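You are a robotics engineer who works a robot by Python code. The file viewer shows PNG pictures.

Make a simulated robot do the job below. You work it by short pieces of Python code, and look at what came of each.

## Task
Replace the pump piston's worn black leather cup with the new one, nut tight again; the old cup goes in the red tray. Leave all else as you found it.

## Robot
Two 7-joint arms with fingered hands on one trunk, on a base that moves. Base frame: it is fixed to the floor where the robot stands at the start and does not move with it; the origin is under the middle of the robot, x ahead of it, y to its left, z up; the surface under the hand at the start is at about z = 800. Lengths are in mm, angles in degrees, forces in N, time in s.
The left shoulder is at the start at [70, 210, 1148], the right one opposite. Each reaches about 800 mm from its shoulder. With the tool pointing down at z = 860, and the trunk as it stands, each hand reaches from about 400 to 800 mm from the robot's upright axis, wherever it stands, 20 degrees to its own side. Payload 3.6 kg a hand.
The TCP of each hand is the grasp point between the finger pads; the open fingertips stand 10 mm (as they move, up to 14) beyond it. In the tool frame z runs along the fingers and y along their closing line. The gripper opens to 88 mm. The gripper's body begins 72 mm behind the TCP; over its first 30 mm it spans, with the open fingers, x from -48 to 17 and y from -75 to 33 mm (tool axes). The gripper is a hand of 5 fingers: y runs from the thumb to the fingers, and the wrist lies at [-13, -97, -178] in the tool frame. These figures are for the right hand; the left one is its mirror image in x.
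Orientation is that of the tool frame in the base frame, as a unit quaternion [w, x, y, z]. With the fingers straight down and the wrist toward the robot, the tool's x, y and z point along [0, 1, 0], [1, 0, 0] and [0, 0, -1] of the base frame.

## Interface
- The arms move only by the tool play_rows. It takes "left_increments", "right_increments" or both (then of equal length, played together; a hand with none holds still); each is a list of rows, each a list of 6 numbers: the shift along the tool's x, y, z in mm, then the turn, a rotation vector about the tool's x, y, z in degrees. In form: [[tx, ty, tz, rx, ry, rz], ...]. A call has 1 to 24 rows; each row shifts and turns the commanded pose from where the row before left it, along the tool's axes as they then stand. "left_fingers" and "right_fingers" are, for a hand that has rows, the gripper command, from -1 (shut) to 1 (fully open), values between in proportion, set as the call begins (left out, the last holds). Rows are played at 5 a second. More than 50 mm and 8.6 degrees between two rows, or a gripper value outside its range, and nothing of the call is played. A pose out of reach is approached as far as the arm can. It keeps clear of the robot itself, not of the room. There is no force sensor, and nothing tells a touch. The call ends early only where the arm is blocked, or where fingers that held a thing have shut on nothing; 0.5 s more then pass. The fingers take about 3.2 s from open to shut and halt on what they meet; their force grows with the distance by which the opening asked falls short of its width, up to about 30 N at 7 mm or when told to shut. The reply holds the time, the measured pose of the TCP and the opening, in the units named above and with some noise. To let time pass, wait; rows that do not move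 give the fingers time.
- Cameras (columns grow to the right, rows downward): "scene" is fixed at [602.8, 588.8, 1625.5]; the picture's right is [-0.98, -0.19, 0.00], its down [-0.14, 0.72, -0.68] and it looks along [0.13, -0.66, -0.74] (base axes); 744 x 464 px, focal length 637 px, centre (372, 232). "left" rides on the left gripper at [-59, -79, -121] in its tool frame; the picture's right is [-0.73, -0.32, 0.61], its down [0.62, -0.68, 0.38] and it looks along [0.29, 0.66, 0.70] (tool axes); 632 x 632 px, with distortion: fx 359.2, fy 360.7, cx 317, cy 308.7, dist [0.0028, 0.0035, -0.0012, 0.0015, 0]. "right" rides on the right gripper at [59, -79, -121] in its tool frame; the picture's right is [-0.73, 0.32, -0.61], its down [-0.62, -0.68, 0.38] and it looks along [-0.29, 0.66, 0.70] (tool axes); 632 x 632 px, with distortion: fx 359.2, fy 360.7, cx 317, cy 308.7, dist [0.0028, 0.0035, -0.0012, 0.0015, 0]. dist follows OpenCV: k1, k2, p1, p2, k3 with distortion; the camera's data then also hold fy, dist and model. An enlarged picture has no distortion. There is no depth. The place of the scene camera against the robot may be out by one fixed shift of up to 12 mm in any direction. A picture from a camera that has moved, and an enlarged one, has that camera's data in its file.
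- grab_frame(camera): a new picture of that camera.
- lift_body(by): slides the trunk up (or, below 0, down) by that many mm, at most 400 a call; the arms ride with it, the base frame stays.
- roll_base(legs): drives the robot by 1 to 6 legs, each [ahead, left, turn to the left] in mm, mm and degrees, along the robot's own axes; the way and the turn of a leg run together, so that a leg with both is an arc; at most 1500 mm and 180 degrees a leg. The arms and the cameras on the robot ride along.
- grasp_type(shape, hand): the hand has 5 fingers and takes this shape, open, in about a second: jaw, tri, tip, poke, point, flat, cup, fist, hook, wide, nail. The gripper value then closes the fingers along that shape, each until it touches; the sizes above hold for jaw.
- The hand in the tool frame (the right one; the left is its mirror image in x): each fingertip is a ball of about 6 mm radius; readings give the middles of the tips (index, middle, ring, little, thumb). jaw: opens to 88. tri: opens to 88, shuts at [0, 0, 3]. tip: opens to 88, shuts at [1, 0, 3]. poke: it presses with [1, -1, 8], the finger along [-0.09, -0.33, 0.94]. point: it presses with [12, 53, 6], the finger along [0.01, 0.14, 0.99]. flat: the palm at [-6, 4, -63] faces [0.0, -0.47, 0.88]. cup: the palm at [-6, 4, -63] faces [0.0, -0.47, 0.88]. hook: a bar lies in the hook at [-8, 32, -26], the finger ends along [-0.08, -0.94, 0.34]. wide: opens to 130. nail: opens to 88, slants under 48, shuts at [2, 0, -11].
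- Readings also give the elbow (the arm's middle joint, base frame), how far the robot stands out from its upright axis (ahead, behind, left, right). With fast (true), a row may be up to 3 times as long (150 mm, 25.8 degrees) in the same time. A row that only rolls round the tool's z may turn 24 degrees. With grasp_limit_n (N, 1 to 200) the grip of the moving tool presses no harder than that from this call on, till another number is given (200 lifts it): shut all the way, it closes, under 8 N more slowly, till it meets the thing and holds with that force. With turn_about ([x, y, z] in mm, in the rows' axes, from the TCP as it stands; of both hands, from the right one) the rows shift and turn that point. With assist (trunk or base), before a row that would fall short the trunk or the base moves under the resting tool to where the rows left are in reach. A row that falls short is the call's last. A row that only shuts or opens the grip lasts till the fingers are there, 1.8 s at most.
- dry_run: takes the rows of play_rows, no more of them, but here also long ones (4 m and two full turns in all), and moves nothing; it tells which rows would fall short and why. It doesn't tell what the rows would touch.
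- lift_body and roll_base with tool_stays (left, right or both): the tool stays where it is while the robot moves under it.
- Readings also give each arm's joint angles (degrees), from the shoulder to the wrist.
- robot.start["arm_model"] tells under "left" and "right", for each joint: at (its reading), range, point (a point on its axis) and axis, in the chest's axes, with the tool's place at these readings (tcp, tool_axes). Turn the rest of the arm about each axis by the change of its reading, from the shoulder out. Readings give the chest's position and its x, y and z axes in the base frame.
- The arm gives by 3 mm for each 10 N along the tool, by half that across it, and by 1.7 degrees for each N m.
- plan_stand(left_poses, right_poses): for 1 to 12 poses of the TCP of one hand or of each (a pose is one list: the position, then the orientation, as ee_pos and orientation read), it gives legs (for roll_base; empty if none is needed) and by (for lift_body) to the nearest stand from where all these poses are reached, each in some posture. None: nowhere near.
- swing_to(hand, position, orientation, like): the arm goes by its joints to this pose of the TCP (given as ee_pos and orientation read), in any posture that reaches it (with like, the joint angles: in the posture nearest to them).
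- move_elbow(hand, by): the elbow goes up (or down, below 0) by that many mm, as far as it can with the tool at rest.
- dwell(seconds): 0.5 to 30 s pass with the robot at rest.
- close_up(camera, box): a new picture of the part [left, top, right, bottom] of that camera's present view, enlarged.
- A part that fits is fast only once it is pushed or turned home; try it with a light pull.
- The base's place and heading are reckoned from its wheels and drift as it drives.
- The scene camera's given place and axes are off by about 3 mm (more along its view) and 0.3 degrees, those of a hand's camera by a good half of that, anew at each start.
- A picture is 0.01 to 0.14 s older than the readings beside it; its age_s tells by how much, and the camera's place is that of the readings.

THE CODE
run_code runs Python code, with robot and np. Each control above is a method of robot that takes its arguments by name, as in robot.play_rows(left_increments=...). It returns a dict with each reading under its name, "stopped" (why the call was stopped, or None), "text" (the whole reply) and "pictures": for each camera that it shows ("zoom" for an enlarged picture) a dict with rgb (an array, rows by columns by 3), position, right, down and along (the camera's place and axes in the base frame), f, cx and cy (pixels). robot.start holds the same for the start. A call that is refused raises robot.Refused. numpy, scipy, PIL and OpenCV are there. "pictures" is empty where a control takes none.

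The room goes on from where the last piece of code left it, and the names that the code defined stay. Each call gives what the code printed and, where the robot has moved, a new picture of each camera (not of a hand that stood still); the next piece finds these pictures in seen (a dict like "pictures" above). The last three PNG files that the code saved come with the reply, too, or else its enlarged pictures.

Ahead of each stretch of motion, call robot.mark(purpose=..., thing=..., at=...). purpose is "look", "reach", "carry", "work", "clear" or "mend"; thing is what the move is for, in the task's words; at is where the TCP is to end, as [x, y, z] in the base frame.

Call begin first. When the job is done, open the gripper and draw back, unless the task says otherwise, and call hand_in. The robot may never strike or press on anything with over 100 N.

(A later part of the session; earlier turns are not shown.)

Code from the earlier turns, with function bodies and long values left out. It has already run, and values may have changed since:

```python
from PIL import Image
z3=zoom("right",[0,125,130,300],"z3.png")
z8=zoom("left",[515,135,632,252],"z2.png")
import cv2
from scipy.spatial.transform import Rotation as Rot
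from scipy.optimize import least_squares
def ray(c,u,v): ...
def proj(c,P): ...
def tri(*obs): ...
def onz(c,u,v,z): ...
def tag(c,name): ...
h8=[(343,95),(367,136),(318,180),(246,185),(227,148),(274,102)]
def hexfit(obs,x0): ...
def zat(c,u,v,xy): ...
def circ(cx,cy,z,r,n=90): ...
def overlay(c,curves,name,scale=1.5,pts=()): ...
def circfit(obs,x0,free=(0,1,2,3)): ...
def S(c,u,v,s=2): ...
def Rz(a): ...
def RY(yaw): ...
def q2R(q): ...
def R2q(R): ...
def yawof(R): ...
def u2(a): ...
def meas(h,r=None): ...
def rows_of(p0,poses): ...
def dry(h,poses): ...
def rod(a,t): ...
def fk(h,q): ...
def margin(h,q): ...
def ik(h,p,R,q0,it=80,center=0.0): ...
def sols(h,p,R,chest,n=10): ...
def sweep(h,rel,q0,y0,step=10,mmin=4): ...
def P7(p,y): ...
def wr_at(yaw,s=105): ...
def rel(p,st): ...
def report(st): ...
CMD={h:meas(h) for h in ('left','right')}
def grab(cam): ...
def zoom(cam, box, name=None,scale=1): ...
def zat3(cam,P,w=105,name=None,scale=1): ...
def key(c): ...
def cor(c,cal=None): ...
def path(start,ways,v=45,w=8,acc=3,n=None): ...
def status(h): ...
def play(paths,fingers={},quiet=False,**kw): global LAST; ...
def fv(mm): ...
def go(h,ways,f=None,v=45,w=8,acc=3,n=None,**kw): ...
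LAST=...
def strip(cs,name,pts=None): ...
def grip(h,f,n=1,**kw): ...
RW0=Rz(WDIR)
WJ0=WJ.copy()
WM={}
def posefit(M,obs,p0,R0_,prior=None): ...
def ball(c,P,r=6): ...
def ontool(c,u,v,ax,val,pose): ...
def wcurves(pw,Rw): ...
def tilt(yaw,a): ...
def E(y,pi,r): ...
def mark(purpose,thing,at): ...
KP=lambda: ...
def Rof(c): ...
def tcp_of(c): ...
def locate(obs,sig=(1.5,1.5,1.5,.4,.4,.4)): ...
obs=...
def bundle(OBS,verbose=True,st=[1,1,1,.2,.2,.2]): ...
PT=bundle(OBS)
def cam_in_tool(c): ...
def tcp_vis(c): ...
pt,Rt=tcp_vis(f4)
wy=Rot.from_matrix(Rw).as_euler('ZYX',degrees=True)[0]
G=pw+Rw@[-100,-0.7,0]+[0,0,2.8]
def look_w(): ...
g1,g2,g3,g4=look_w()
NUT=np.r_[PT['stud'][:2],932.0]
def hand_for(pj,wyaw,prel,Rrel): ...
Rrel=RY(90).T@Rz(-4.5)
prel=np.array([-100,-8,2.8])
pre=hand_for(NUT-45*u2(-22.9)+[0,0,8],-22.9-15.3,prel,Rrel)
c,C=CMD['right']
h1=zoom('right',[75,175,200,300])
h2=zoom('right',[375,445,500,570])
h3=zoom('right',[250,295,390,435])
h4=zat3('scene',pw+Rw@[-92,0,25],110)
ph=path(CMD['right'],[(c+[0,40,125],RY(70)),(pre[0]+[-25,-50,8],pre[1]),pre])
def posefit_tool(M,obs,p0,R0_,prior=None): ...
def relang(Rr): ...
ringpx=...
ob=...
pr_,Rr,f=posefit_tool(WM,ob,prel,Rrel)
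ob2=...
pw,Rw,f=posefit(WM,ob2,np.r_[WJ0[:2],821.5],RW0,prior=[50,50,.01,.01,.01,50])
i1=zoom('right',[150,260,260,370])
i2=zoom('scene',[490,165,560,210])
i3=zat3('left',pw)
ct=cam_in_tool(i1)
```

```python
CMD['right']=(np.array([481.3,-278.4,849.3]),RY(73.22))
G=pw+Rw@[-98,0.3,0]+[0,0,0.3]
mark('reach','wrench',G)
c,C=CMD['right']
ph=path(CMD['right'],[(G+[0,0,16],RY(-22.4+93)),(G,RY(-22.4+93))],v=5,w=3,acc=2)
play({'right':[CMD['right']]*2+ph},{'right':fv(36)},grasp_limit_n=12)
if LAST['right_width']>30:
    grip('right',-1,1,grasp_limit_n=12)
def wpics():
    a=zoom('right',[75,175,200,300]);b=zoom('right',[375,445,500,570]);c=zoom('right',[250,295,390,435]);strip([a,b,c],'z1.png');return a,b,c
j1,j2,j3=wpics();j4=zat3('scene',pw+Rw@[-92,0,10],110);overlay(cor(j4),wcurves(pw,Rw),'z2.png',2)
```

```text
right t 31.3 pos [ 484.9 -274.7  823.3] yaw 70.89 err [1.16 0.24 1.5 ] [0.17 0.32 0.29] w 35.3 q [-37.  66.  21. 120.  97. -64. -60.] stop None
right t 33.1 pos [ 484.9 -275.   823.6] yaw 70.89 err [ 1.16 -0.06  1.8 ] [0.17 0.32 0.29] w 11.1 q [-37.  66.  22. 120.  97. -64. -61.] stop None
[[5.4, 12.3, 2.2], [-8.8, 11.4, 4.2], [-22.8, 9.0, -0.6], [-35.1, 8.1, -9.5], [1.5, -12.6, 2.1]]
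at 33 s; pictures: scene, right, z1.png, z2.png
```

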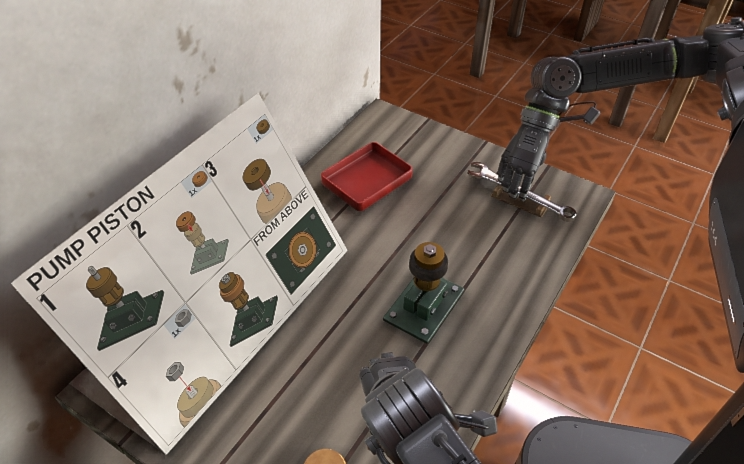

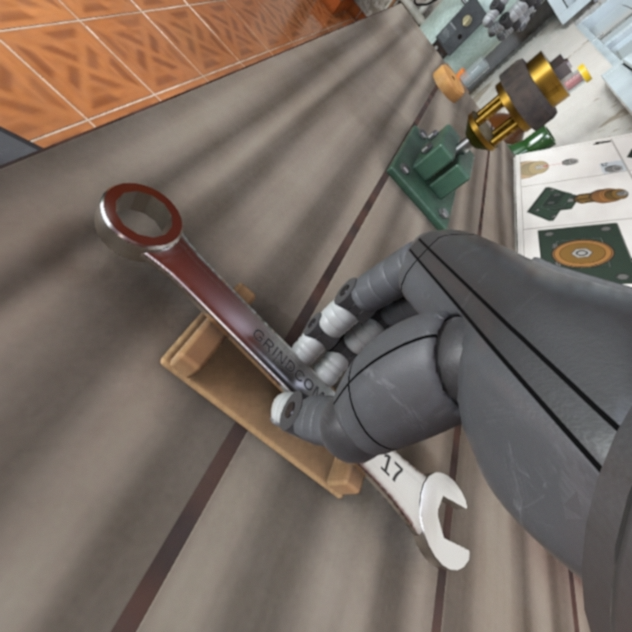

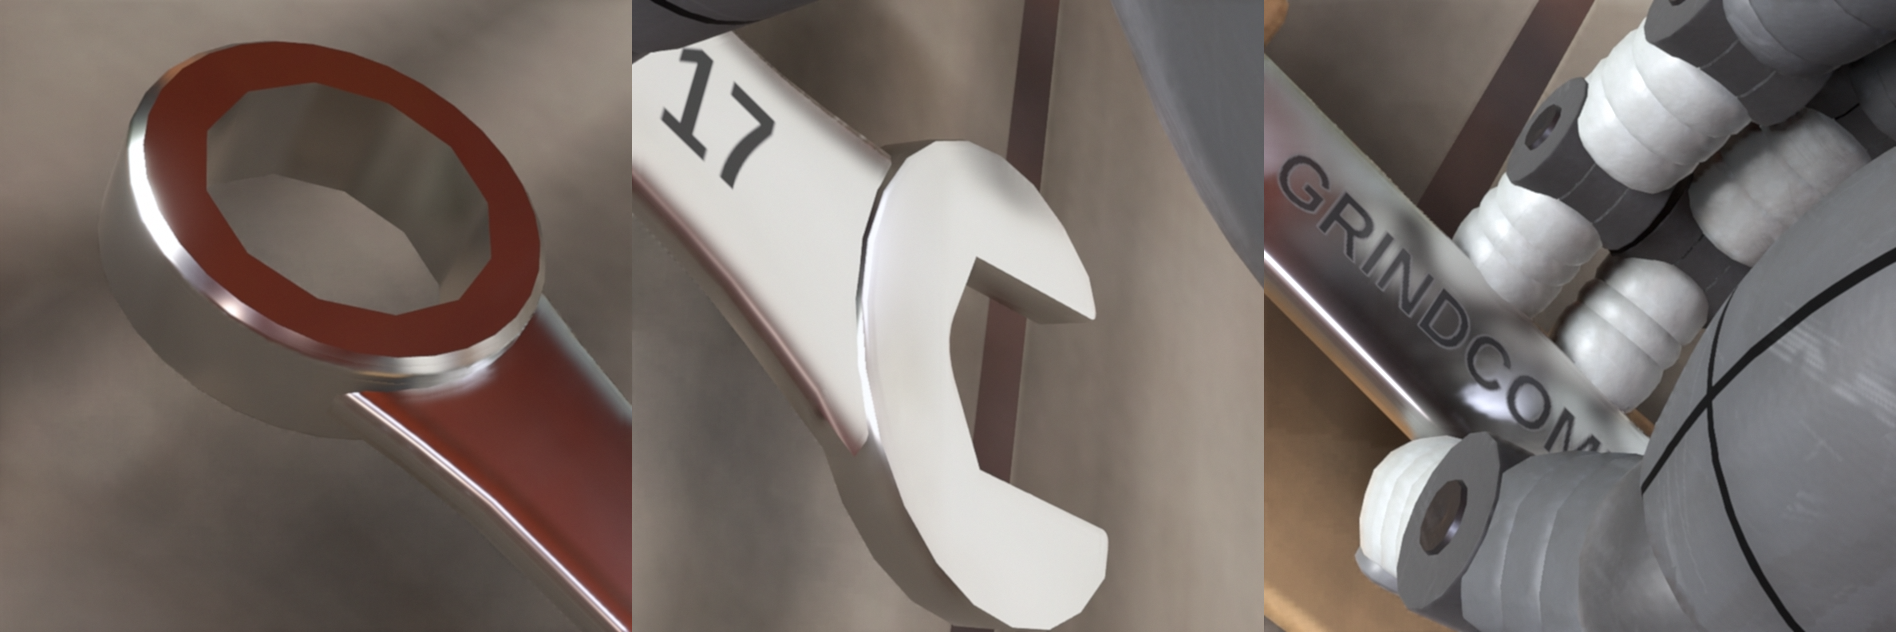

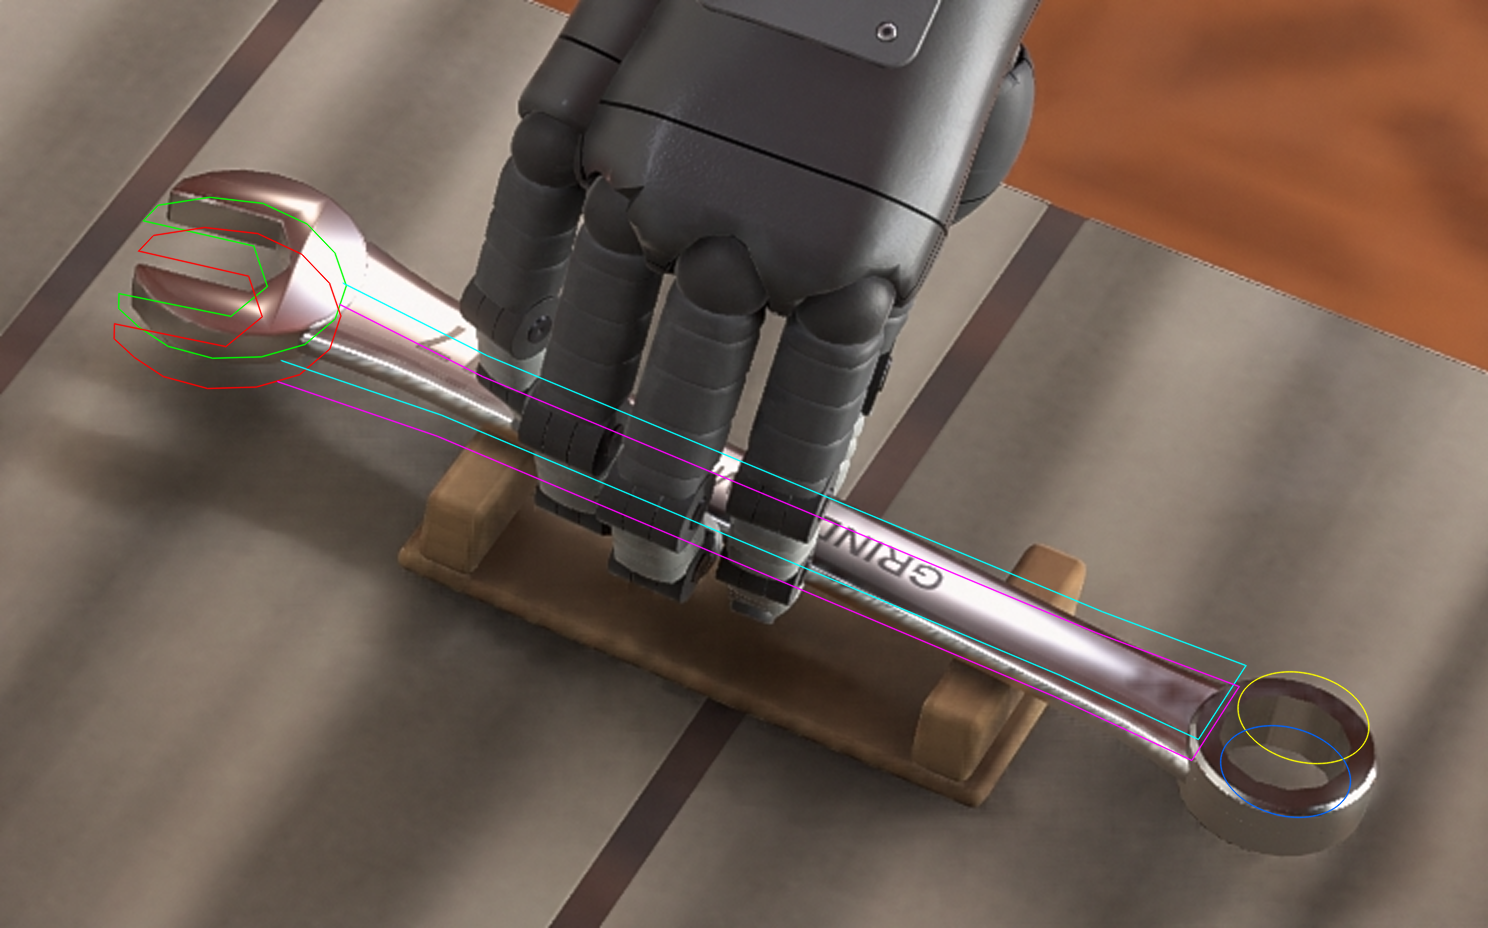

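```python
def wfit(a,b,ring,jaw,show=True):
    global prel,Rrel
    ob=[('r%d'%i,a,*q) for i,q in ring.items()]+[(k,b,q[0]-632,q[1]) for k,q in jaw.items()]
    prel,Rrel,f=posefit_tool(WM,ob,prel,Rrel);print('in hand',prel,relang(Rrel),'s98',prel+Rrel@[-98,0,0],'res',np.abs(f).max())
wfit(j1,j2,{0:(458,301),1:(491,259),3:(452,148),5:(316,82),6:(248,91),7:(206,132),9:(247,251),11:(396,316)},dict(jbR=(980,469),jtR=(1105,531),jbL=(976,256),jtL=(1096,320)))
c,C=CMD['right'];mark('carry','wrench',pre[0])
go('right',[(c+[0,0,12],C)],v=4,acc=2);print(LAST['right_fingertips'])
j1,j2,j3=wpics();j4=zat3('scene',pw+Rw@[-92,0,10],110);overlay(cor(j4),[],'z2.png',2)
```

```text
in hand [-97.03 -13.68   1.82] [-7.68 -0.22 -2.26] s98 [ 0.09 -0.59  2.2 ] res 2.387588844611116
right t 34.5 pos [ 484.4 -275.   834.5] yaw 70.77 err [ 0.66 -0.06  0.7 ] [0.17 0.32 0.17] w 11.1 q [-38.  66.  24. 121.  97. -66. -60.] stop None
[[5.4, 12.3, 2.2], [-8.8, 11.4, 4.2], [-23.2, 6.9, -0.2], [-35.1, 8.1, -9.5], [-0.5, -13.9, 2.8]]
at 35 s; pictures: scene, right, z1.png, z2.png
```

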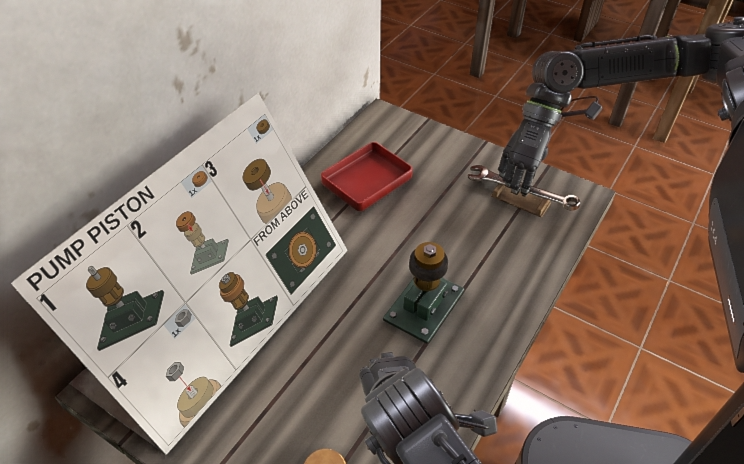

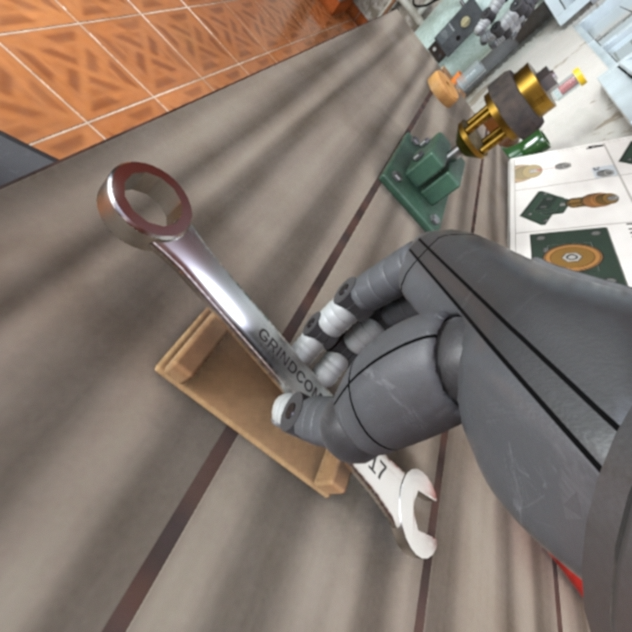

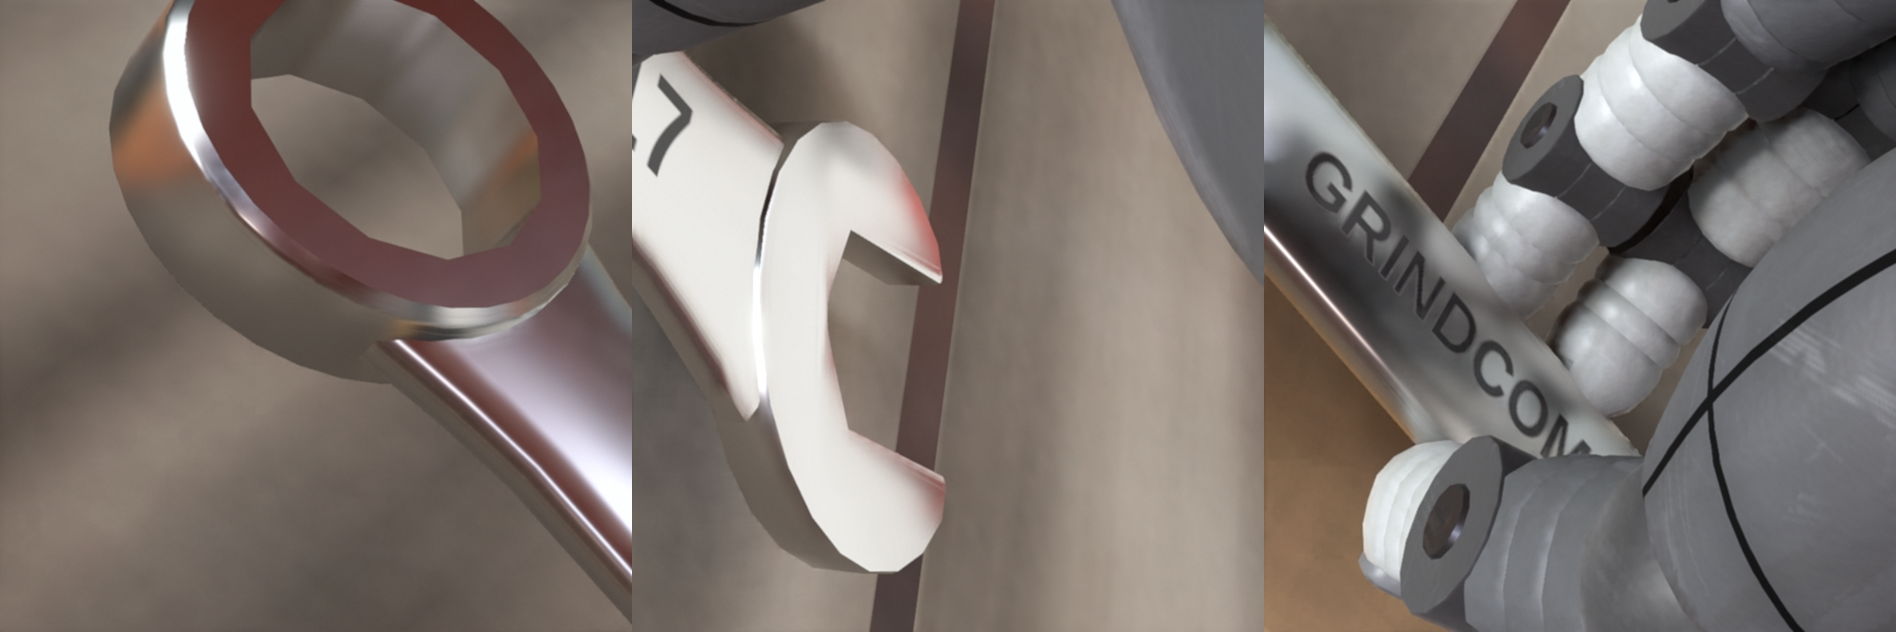

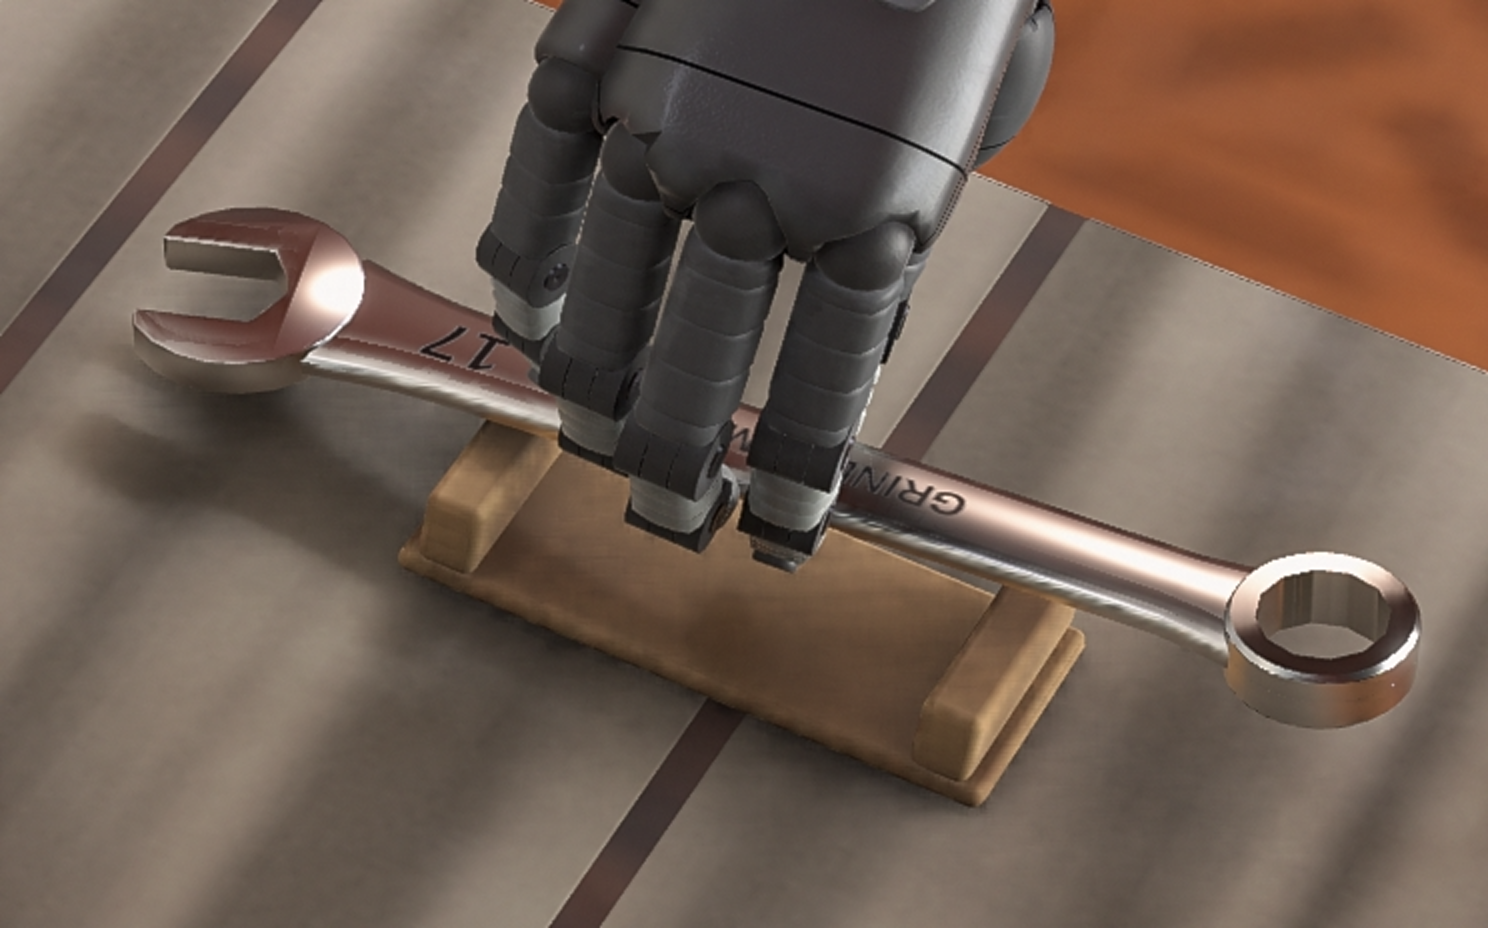

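```python
p_old,R_old=prel.copy(),Rrel.copy()
wfit(j1,j2,{0:(510,245),1:(541,202),2:(537,138),3:(501,72),7:(251,38),8:(252,107),9:(296,180),10:(369,238),11:(449,261)},dict(jbR=(849,430),jtR=(943,477),jbL=(851,230),jtL=(941,282)))
for nm,P,Q in (('before',p_old,R_old),('now',prel,Rrel)):
    print(nm,(np.array(LAST['right_fingertips'])-P)@Q)
j5=zoom('right',[250,295,390,435]);ct=cam_in_tool(j5)
overlay(ct,[ball(ct,t) for t in np.array(LAST['right_fingertips'])],'z1.png',1.5)
```

```text
in hand [-96.29 -10.85  17.57] [-5.88  8.87 -4.19] s98 [ 0.03 -0.93  2.45] res 2.7522681416195383
before [[-104.98   12.05    0.5 ]
 [ -90.79   13.14   -1.51]
 [ -75.91   10.43    2.73]
 [ -64.24   12.84   12.08]
 [ -95.64  -13.08   -1.13]]
now [[-104.65   12.63    0.14]
 [ -90.3    13.17    0.39]
 [ -76.37    9.7     6.79]
 [ -66.23   11.3    17.93]
 [ -96.11  -12.81   -1.  ]]
at 35 s; pictures: z1.png
```

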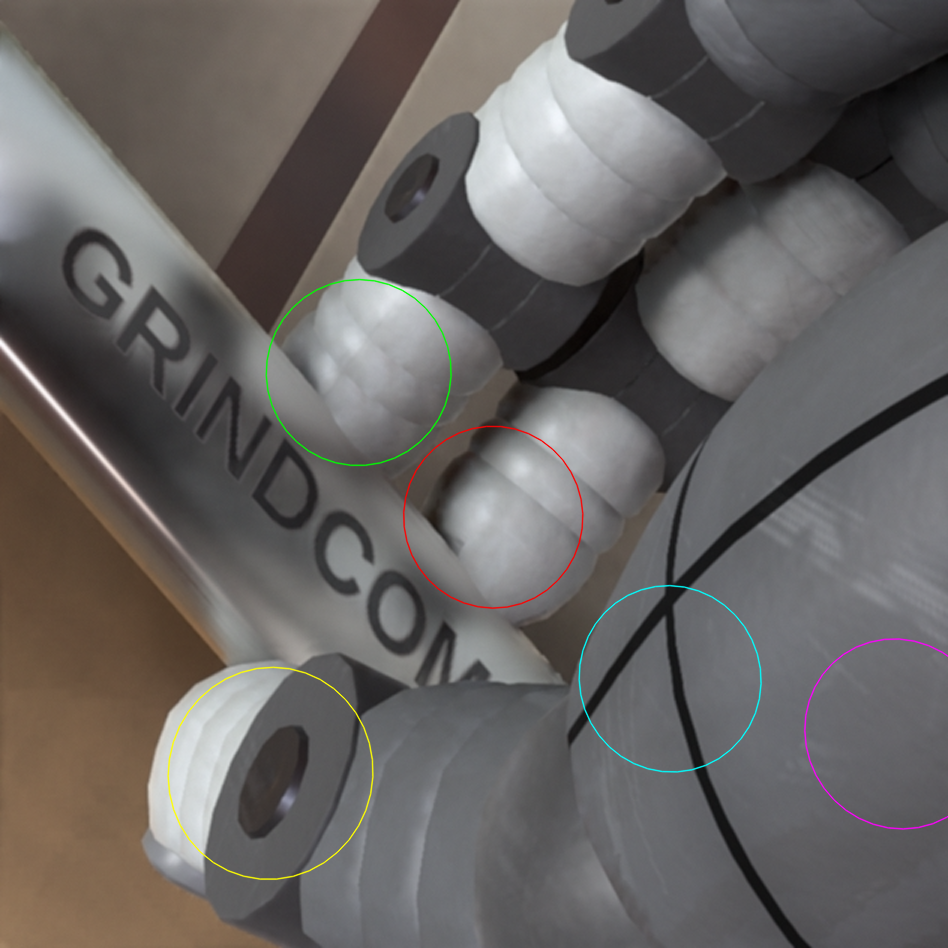

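```python
def track(cold,cnew,pts,win=41):
    A=cv2.cvtColor(cold['rgb'],cv2.COLOR_RGB2GRAY);B=cv2.cvtColor(cnew['rgb'],cv2.COLOR_RGB2GRAY)
    q,st,er=cv2.calcOpticalFlowPyrLK(A,B,np.array(pts,np.float32).reshape(-1,1,2),None,winSize=(win,win),maxLevel=3);return q[:,0]
c,C=CMD['right']
Rl=Rz(yawof(C)-90+relang(Rrel)[0])@Rrel.T
go('right',[(c+[0,0,14],Rl)],v=5,w=3,acc=2);print(LAST['right_fingertips'])
def wpics(name='z1.png'):
    ct=cam_in_tool(grab('right'));out=[]
    for P,w in ((WM['ring0'],135),([-3,-2,3],125)):
        u,v=proj(ct,prel+Rrel@P)[0];u=np.clip(u,w/2,632-w/2);v=np.clip(v,w/2,632-w/2);out.append(zoom('right',[u-w/2,v-w/2,u+w/2,v+w/2]))
    out.append(zoom('right',[250,295,390,435]))
    ims=[]
    for c in out:
        im=c['rgb'].copy()
        for k in ['r%d'%i for i in range(12)]+['jbR','jbL','jtR','jtL']:
            q=proj(cam_in_tool(c),prel+Rrel@WM[k])[0]
            if abs(q).max()<2000: cv2.drawMarker(im,(int(round(q[0])),int(round(q[1]))),(255,0,255) if k=='r0' else (0,200,0),cv2.MARKER_CROSS,7,1)
        ims.append(im)
    Image.fromarray(np.hstack(ims)).save(name);return out
k1,k2,k3=wpics()
c,C=CMD['right']
for jaw in (37.1,-22.9):
    wy=jaw-15.3
    pre=hand_for(NUT-35*u2(jaw)+[0,0,10],wy,prel,Rrel);print(jaw,pre[0],yawof(pre[1]))
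    for via in ([(c+[0,30,110],C)],[(c+[60,30,130],C),([530,-60,975],C)]):
        ph=path(CMD['right'],via+[pre],v=30)
        print(len(ph),dry('right',ph+[hand_for(NUT,wy+a,prel,Rrel) for a in (0,15,30,45,60,75,90)]).split('\n')[0][:220])
```

```text
right t 35.9 pos [ 484.6 -274.7  848.7] yaw 70.59 err [0.86 0.24 0.9 ] [-0.1   0.4   0.07] w 10.9 q [-42.  58.  33. 126.  93. -64. -64.] stop None
[[5.4, 12.3, 2.2], [-10.2, 11.5, 4.1], [-23.2, 6.9, -0.2], [-35.1, 8.1, -9.5], [-0.7, -14.7, 2.5]]
37.1 [505.93 -66.89 944.47] 117.61955531507415
11 right hand would fall short: row 16, 17, 18 (row 16: joint 3, 6 at its end (1 is at the shoulder); short by 13.0 mm and 7.0 degrees; no clear posture reaches the last pose from here; it does with the base 100.0 mm ahead 
16 right hand would fall short: row 21, 22, 23 (row 21: joint 1, 2, 6 at its end (1 is at the shoulder); short by 21.0 mm and 12.0 degrees; no clear posture reaches the last pose from here; it does with the base 100.0 mm ah
-22.9 [516.38  65.17 944.47] 57.61955531507416
15 right hand would fall short: row 6, 7, 8, 9, 10, 11, 12, 13, 14, 15, 16 (row 6: joint 4 at its end (1 is at the shoulder); short by 11.0 mm and 1.0 degrees; another posture of the arm reaches the last pose; with assist t
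17 every row is in reach
at 36 s; pictures: scene, right, z1.png
```

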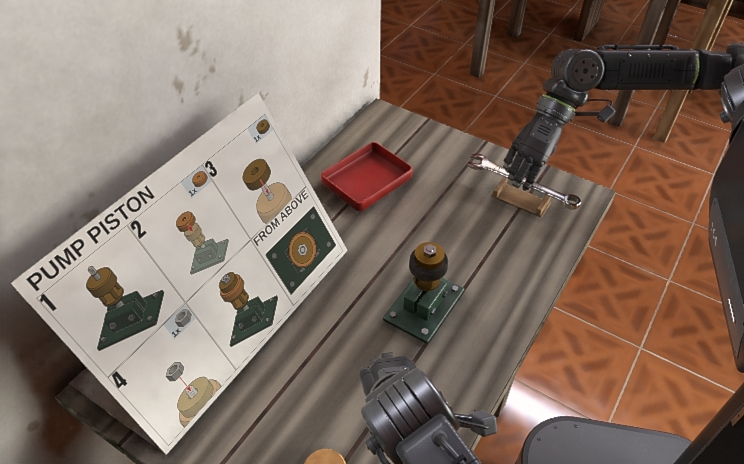

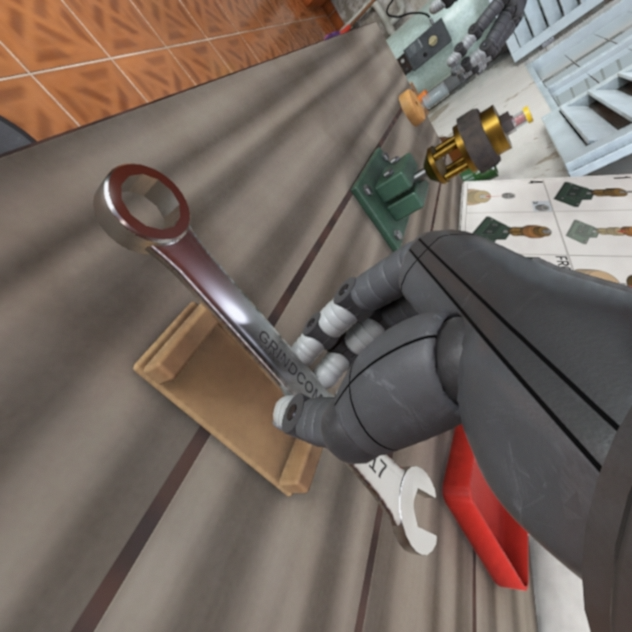

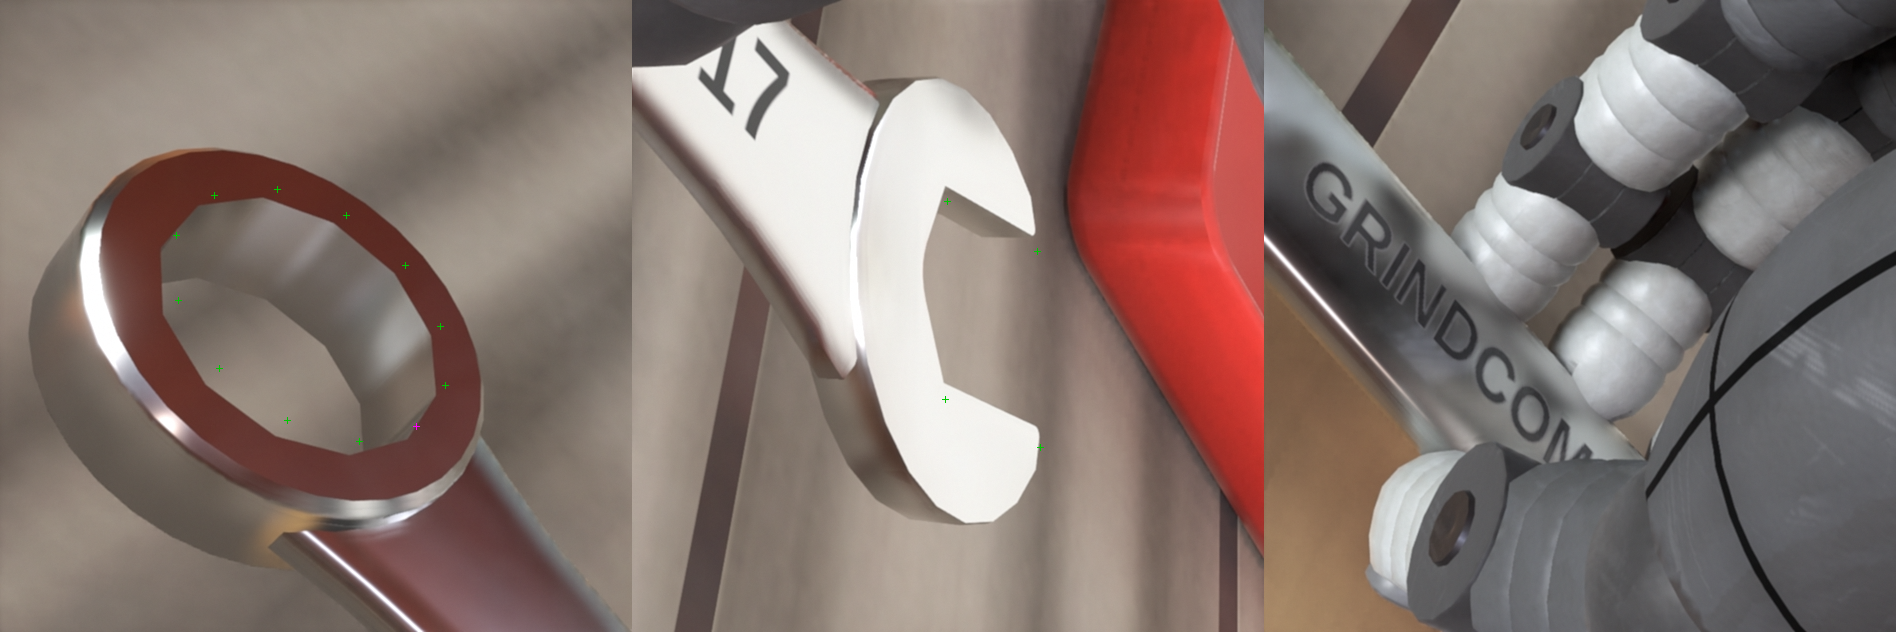

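```python
wfit(k1,k2,{0:(409,439),1:(437,396),2:(431,336),3:(395,273),4:(334,222),5:(264,197),6:(199,205),7:(160,248),8:(163,315),9:(205,384),10:(275,436),11:(350,455)},dict(jbR=(943,382),jtR=(1037,428),jbL=(946,186),jtL=(1035,235)))
jaw=-22.9;wy=jaw-15.3
pre=hand_for(NUT-33*u2(jaw)+[0,0,6],wy,prel,Rrel)
c,C=CMD['right']
ph=path(CMD['right'],[(c+[60,30,130],C),([535,-60,975],C),(pre[0]+[0,-20,25],pre[1]),pre],v=28,acc=4)
hp=np.array([q+Q@prel for q,Q in ph]);print(np.c_[np.linalg.norm(hp[:,:2]-NUT[:2],axis=1),hp[:,2]].T)
t=dry('right',ph+[hand_for(NUT,wy+a,prel,Rrel) for a in (0,15,30,45,60,75,90)]).split('\n')[0][:220];print(len(ph),t)
if t.startswith('every'):
    mark('carry','wrench',pre[0])
    play({'right':ph});print(LAST['right_fingertips'])
    k1,k2,k3=wpics()
    k4=zat3('right',NUT);k5=zat3('left',NUT-12*u2(jaw),130);k6=zat3('scene',NUT-12*u2(jaw),60);strip([k4,k5,k6],'z2.png',[PT['stud']])
```

```text
in hand [-96.68  -9.15  18.33] [-4.73  9.34 -3.11] s98 [-0.31 -1.17  2.43] res 1.6280924202313827
[[308.8  304.85 298.22 287.71 274.64 258.1  237.33 212.68 186.04 159.35 133.25 107.93  83.74  61.5   43.08  30.59  28.97  31.38  33.  ]
 [850.7  862.59 880.22 903.15 924.93 944.57 960.35 970.21 973.35 972.89 972.23 971.33 970.12 968.49 965.92 959.77 951.24 942.98 938.  ]]
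Traceback (most recent call last):
  File "code44", line 8, in <module>
    t=dry('right',ph+[hand_for(NUT,wy+a,prel,Rrel) for a in (0,15,30,45,60,75,90)]).split('\n')[0][:220];print(len(ph),t)
      ~~~^^^^^^^^^^^^^^^^^^^^^^^^^^^^^^^^^^^^^^^^^^^^^^^^^^^^^^^^^^^^^^^^^^^^^^^^^^
  File "code10", line 21, in dry
    r=robot.dry_run(**{h+'_increments':rows_of(CMD[h],poses)});return r['text']
Refused: the rows must be a list of 1 to 24 entries
at 36 s; pictures: none, as the robot has not moved
```

```python
t=dry('right',ph+[hand_for(NUT,wy+a,prel,Rrel) for a in (0,30,60,90)]).split('\n')[0][:220];print(len(ph),t)
if t.startswith('every'):
    mark('carry','wrench',pre[0])
    play({'right':ph});print(LAST['right_fingertips'])
    k1,k2,k3=wpics()
    k4=zat3('right',NUT);k5=zat3('left',NUT-12*u2(jaw),130);k6=zat3('scene',NUT-12*u2(jaw),60);strip([k4,k5,k6],'z2.png',[PT['stud']])
```

```text
19 every row is in reach
right t 41.3 pos [518.6  63.6 939.9] yaw 56.71 err [ 0.48 -1.22 -0.49] [0.21 0.13 0.25] w 11.3 q [ 73.  34. -82. 140.  44. -78.  45.] stop None
[[6.2, 12.3, 2.6], [-8.9, 11.6, 3.1], [-22.8, 8.3, 0.9], [-35.1, 8.1, -9.5], [0.5, -14.0, 2.9]]
at 41 s; pictures: scene, right, z1.png
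```

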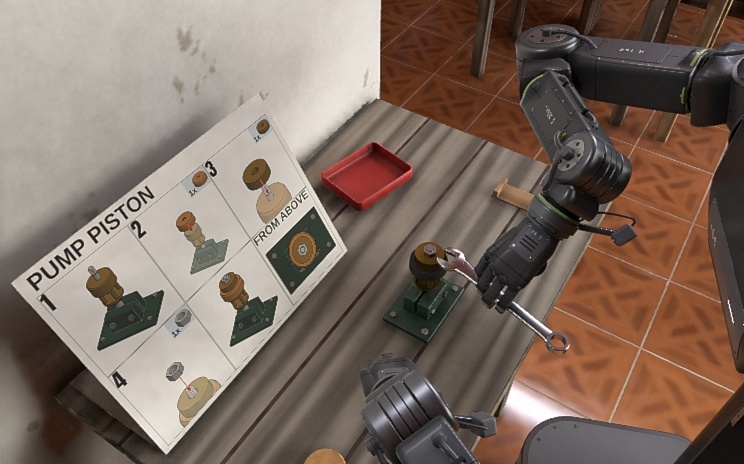

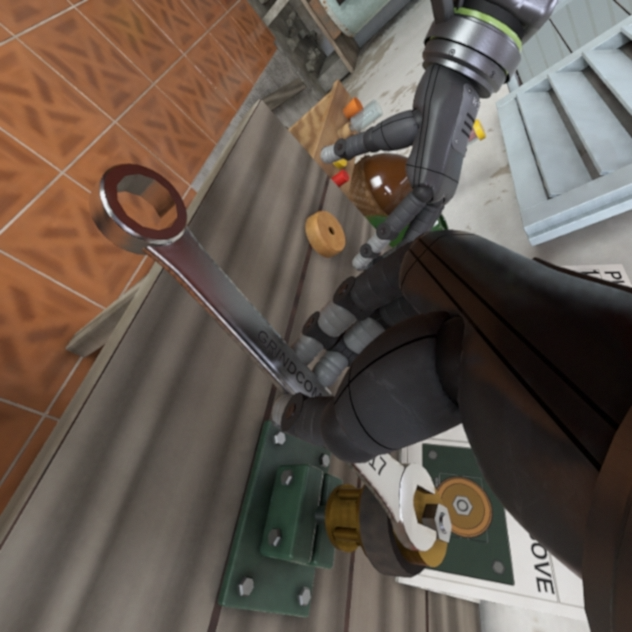

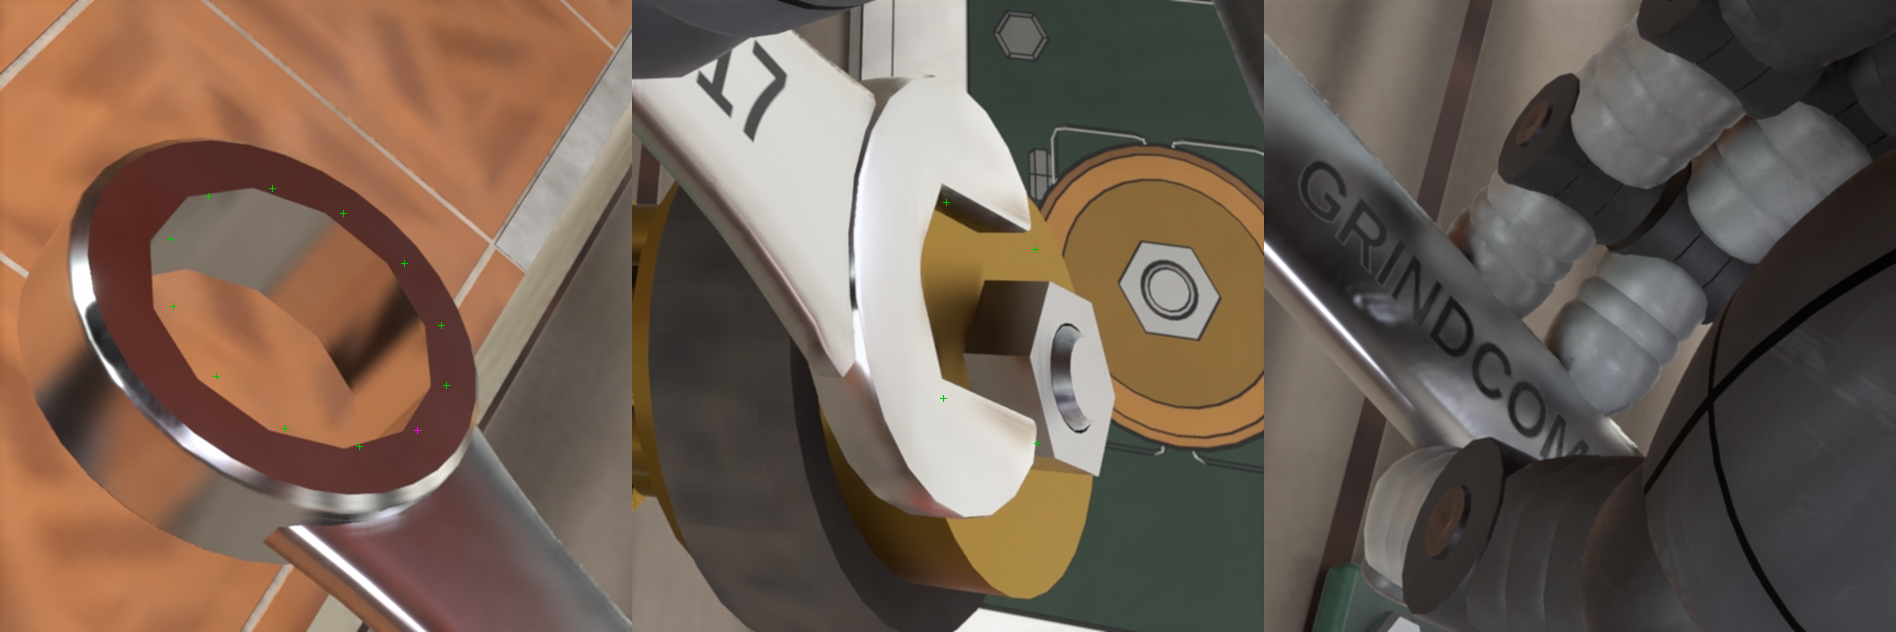

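```python
wfit(k1,k2,{0:(402,432),1:(431,387),2:(426,326),3:(389,264),4:(327,214),5:(254,188),6:(189,197),7:(150,240),8:(154,309),9:(198,379),10:(269,431),11:(344,449)},dict(jbR=(941,378),jtR=(1033,421),jbL=(942,183),jtL=(1030,230)))
k5=zat3('left',NUT-12*u2(jaw),130);k6=zat3('scene',NUT-12*u2(jaw),105)
overlay(cor(k5),[],'a1.png',2,[PT['stud']]);overlay(cor(k6),[],'a2.png',2,[PT['stud']])
```

```text
in hand [-96.24  -7.5   18.69] [-3.89  9.44 -3.  ] s98 [ 0.21 -0.94  2.61] res 1.969687554488246
at 41 s; pictures: a1.png, a2.png
```

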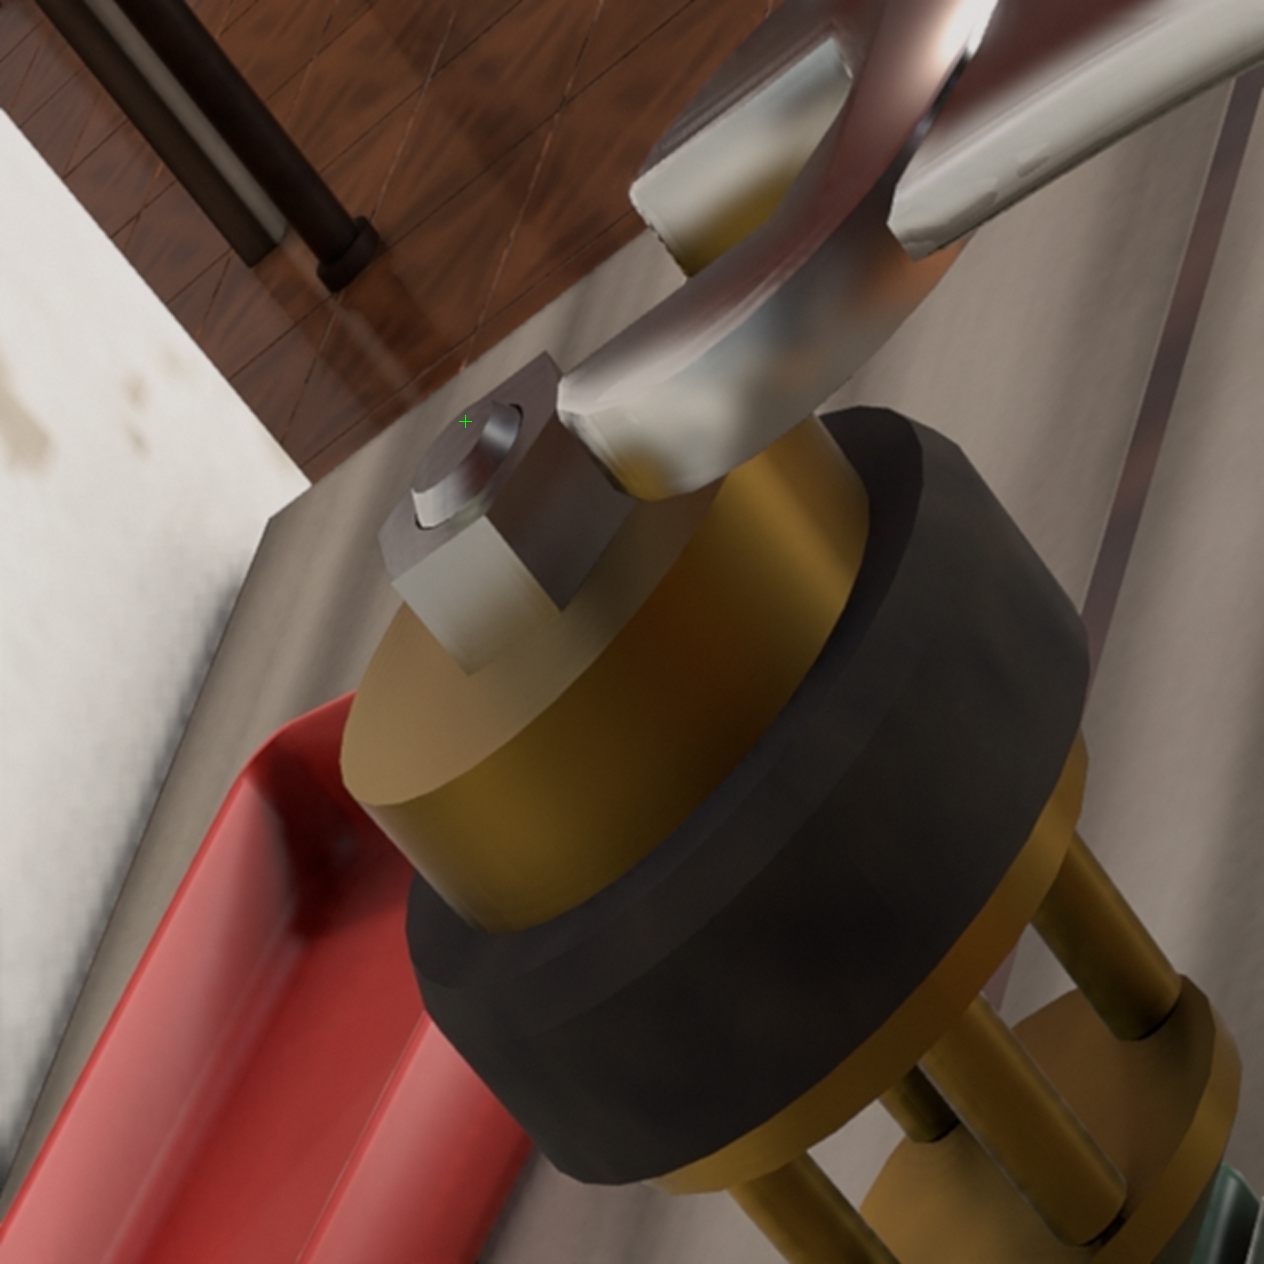

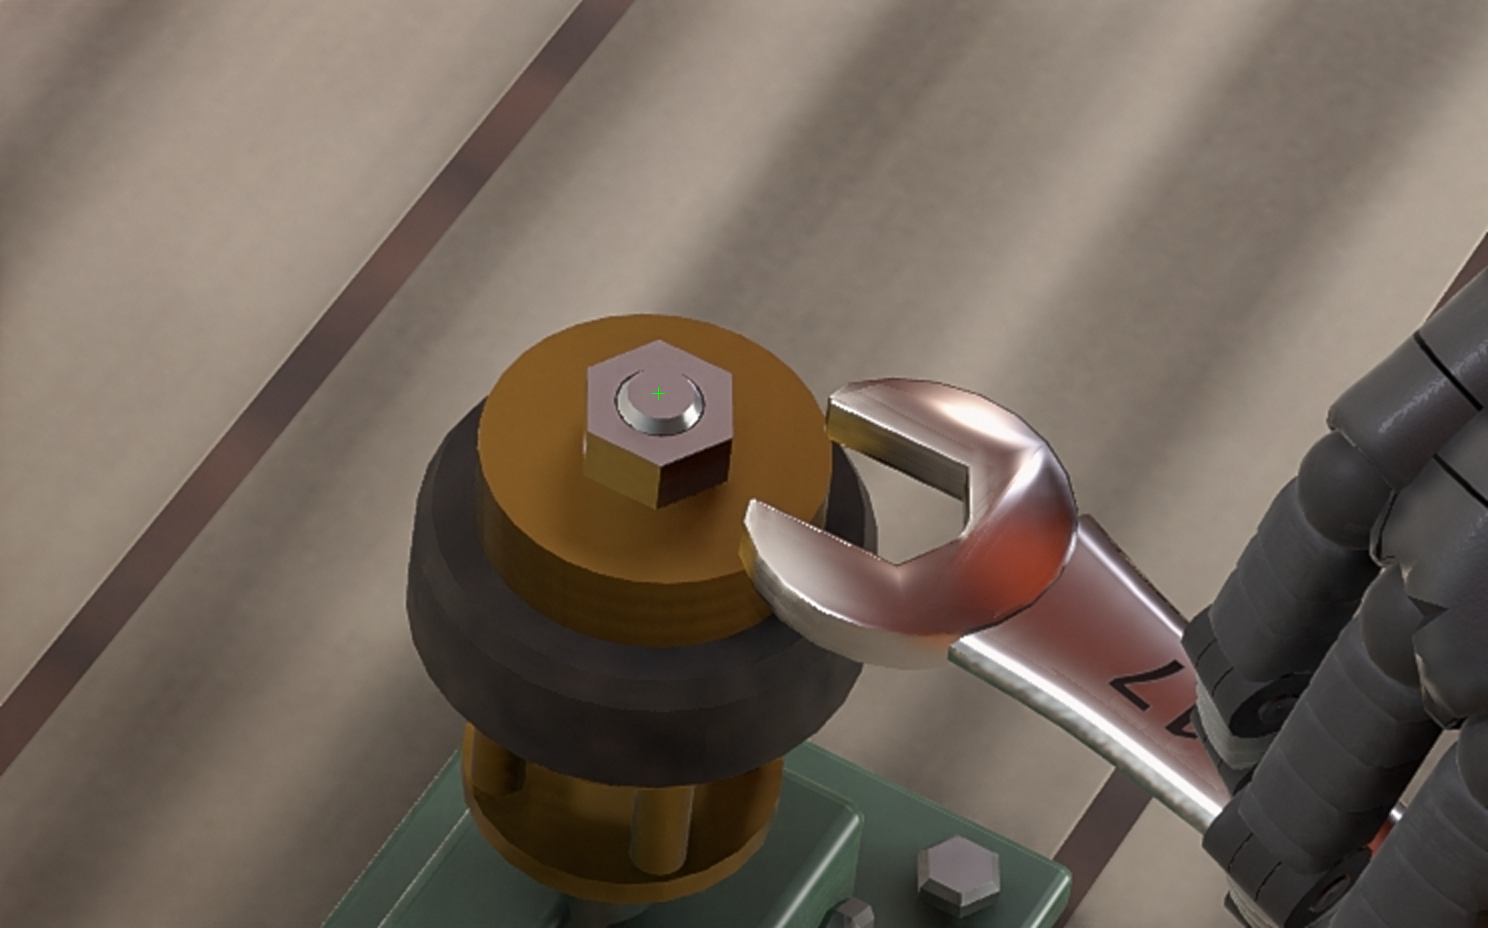

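```python
ST=PT['stud'].copy()
def hexpt(a,z,r=9.85): return np.r_[ST[:2],z]+r*u2(a)
x,f=hexfit([(cor(k6),[S(k6,*q)[1:] for q in [(660,339),(732,373),(732,436),(661,466),(587,432),(588,369)]]),(cor(z8),h8 if isinstance(h8,list) else []),(cor(z3),[(194,83),(241,80),(280,107),(277,139),(234,143),(191,116)])],[*ST[:2],936,9.8]);print('hex',x)
NA=x[4];NZ=x[2]
locate([('stud',*S(k5,456,446)),(hexpt(NA+60,NZ),*S(k5,391,581)),(hexpt(NA+120,NZ),*S(k5,485,516)),(hexpt(NA+240,NZ),*S(k5,547,351))],sig=(1,1,1,.2,.2,.2))
locate([('stud',k2,1087-632,379),(hexpt(NA+120,NZ),k2,1030-632,356),(hexpt(NA+60,NZ),k2,1051-632,282),(hexpt(NA,NZ),k2,1092-632,302),(hexpt(NA-60,NZ),k2,1115-632,397),(hexpt(NA-120,NZ),k2,1099-632,476),('sC',k2,1169-632,290),('sBL',k2,1021-632,35)],sig=(1,1,1,.2,.2,.2))
pt,Rt=tcp_vis(k2);print('tcp',pt,CMD['right'][0],np.degrees(Rot.from_matrix(Rt@CMD['right'][1].T).as_rotvec()))
print('hand cam only',pt+Rt@prel,Rot.from_matrix(Rt@Rrel).as_euler('ZYX',degrees=True))
ob=[('r0',k1,402,432),('r6',k1,189,197),('r3',k1,389,264),('r9',k1,198,379),('jbR',k2,941-632,378),('jtR',k2,1033-632,421),('jbL',k2,942-632,183),('jtL',k2,1030-632,230),
('jtR',*S(k5,632,190)),('jtL',*S(k5,560,380)),('jbR',*S(k5,832,38)),('jtR',*S(k6,832,398)),('jbR',*S(k6,968,466)),('jtL',*S(k6,753,499)),('jbL',*S(k6,899,565))]
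pw,Rw,f=posefit(WM,ob,pt+Rt@prel,Rt@Rrel);print(pw,Rot.from_matrix(Rw).as_euler('ZYX',degrees=True),f)
RJ=Rz(NA-60)
for k in ('jtL','jtR','jbL','jbR'): print(k,RJ.T@(pw+Rw@WM[k]-np.r_[x[:2],NZ]))
```

```text
hex [625.41  -9.94 935.92   9.95  37.36]
station [-10.27  -0.75   0.77  -0.11   0.31   1.68] res [-10.02  15.39  34.99 -16.81  28.97 -43.62 -54.17  46.03]
station [-0.15  1.02 -0.7   0.12 -0.08  0.17] res [-0.76 -1.    0.87 -0.19 -0.44 -0.93 -0.12  1.59  0.49  0.73 -0.46 -0.01  0.28 -0.5   0.14 -0.07]
tcp [518.19  63.4  940.57] [518.12  64.82 940.39] [0.35 0.01 0.38]
hand cam only [596.2    3.64 937.43] [-36.98   0.28   0.24]
[595.26   3.55 937.94] [-38.05  -0.92  -0.31] [-4.91 -6.94  1.43  2.89 -5.29  0.8   0.53 -6.53 -1.39  2.26  3.39  5.59 -1.07  2.45  2.71  3.75 -5.77  5.55 -8.48  6.04 -5.   10.34  4.56 -0.68  5.43  0.27
  4.37 -2.55  2.21 -1.  ]
jtL [-19.18   9.88   5.43]
jtR [-19.6   -8.16   5.59]
jbL [-37.82   9.65   5.17]
jbR [-38.11  -7.89   5.33]
at 41 s; pictures: none, as the robot has not moved
```

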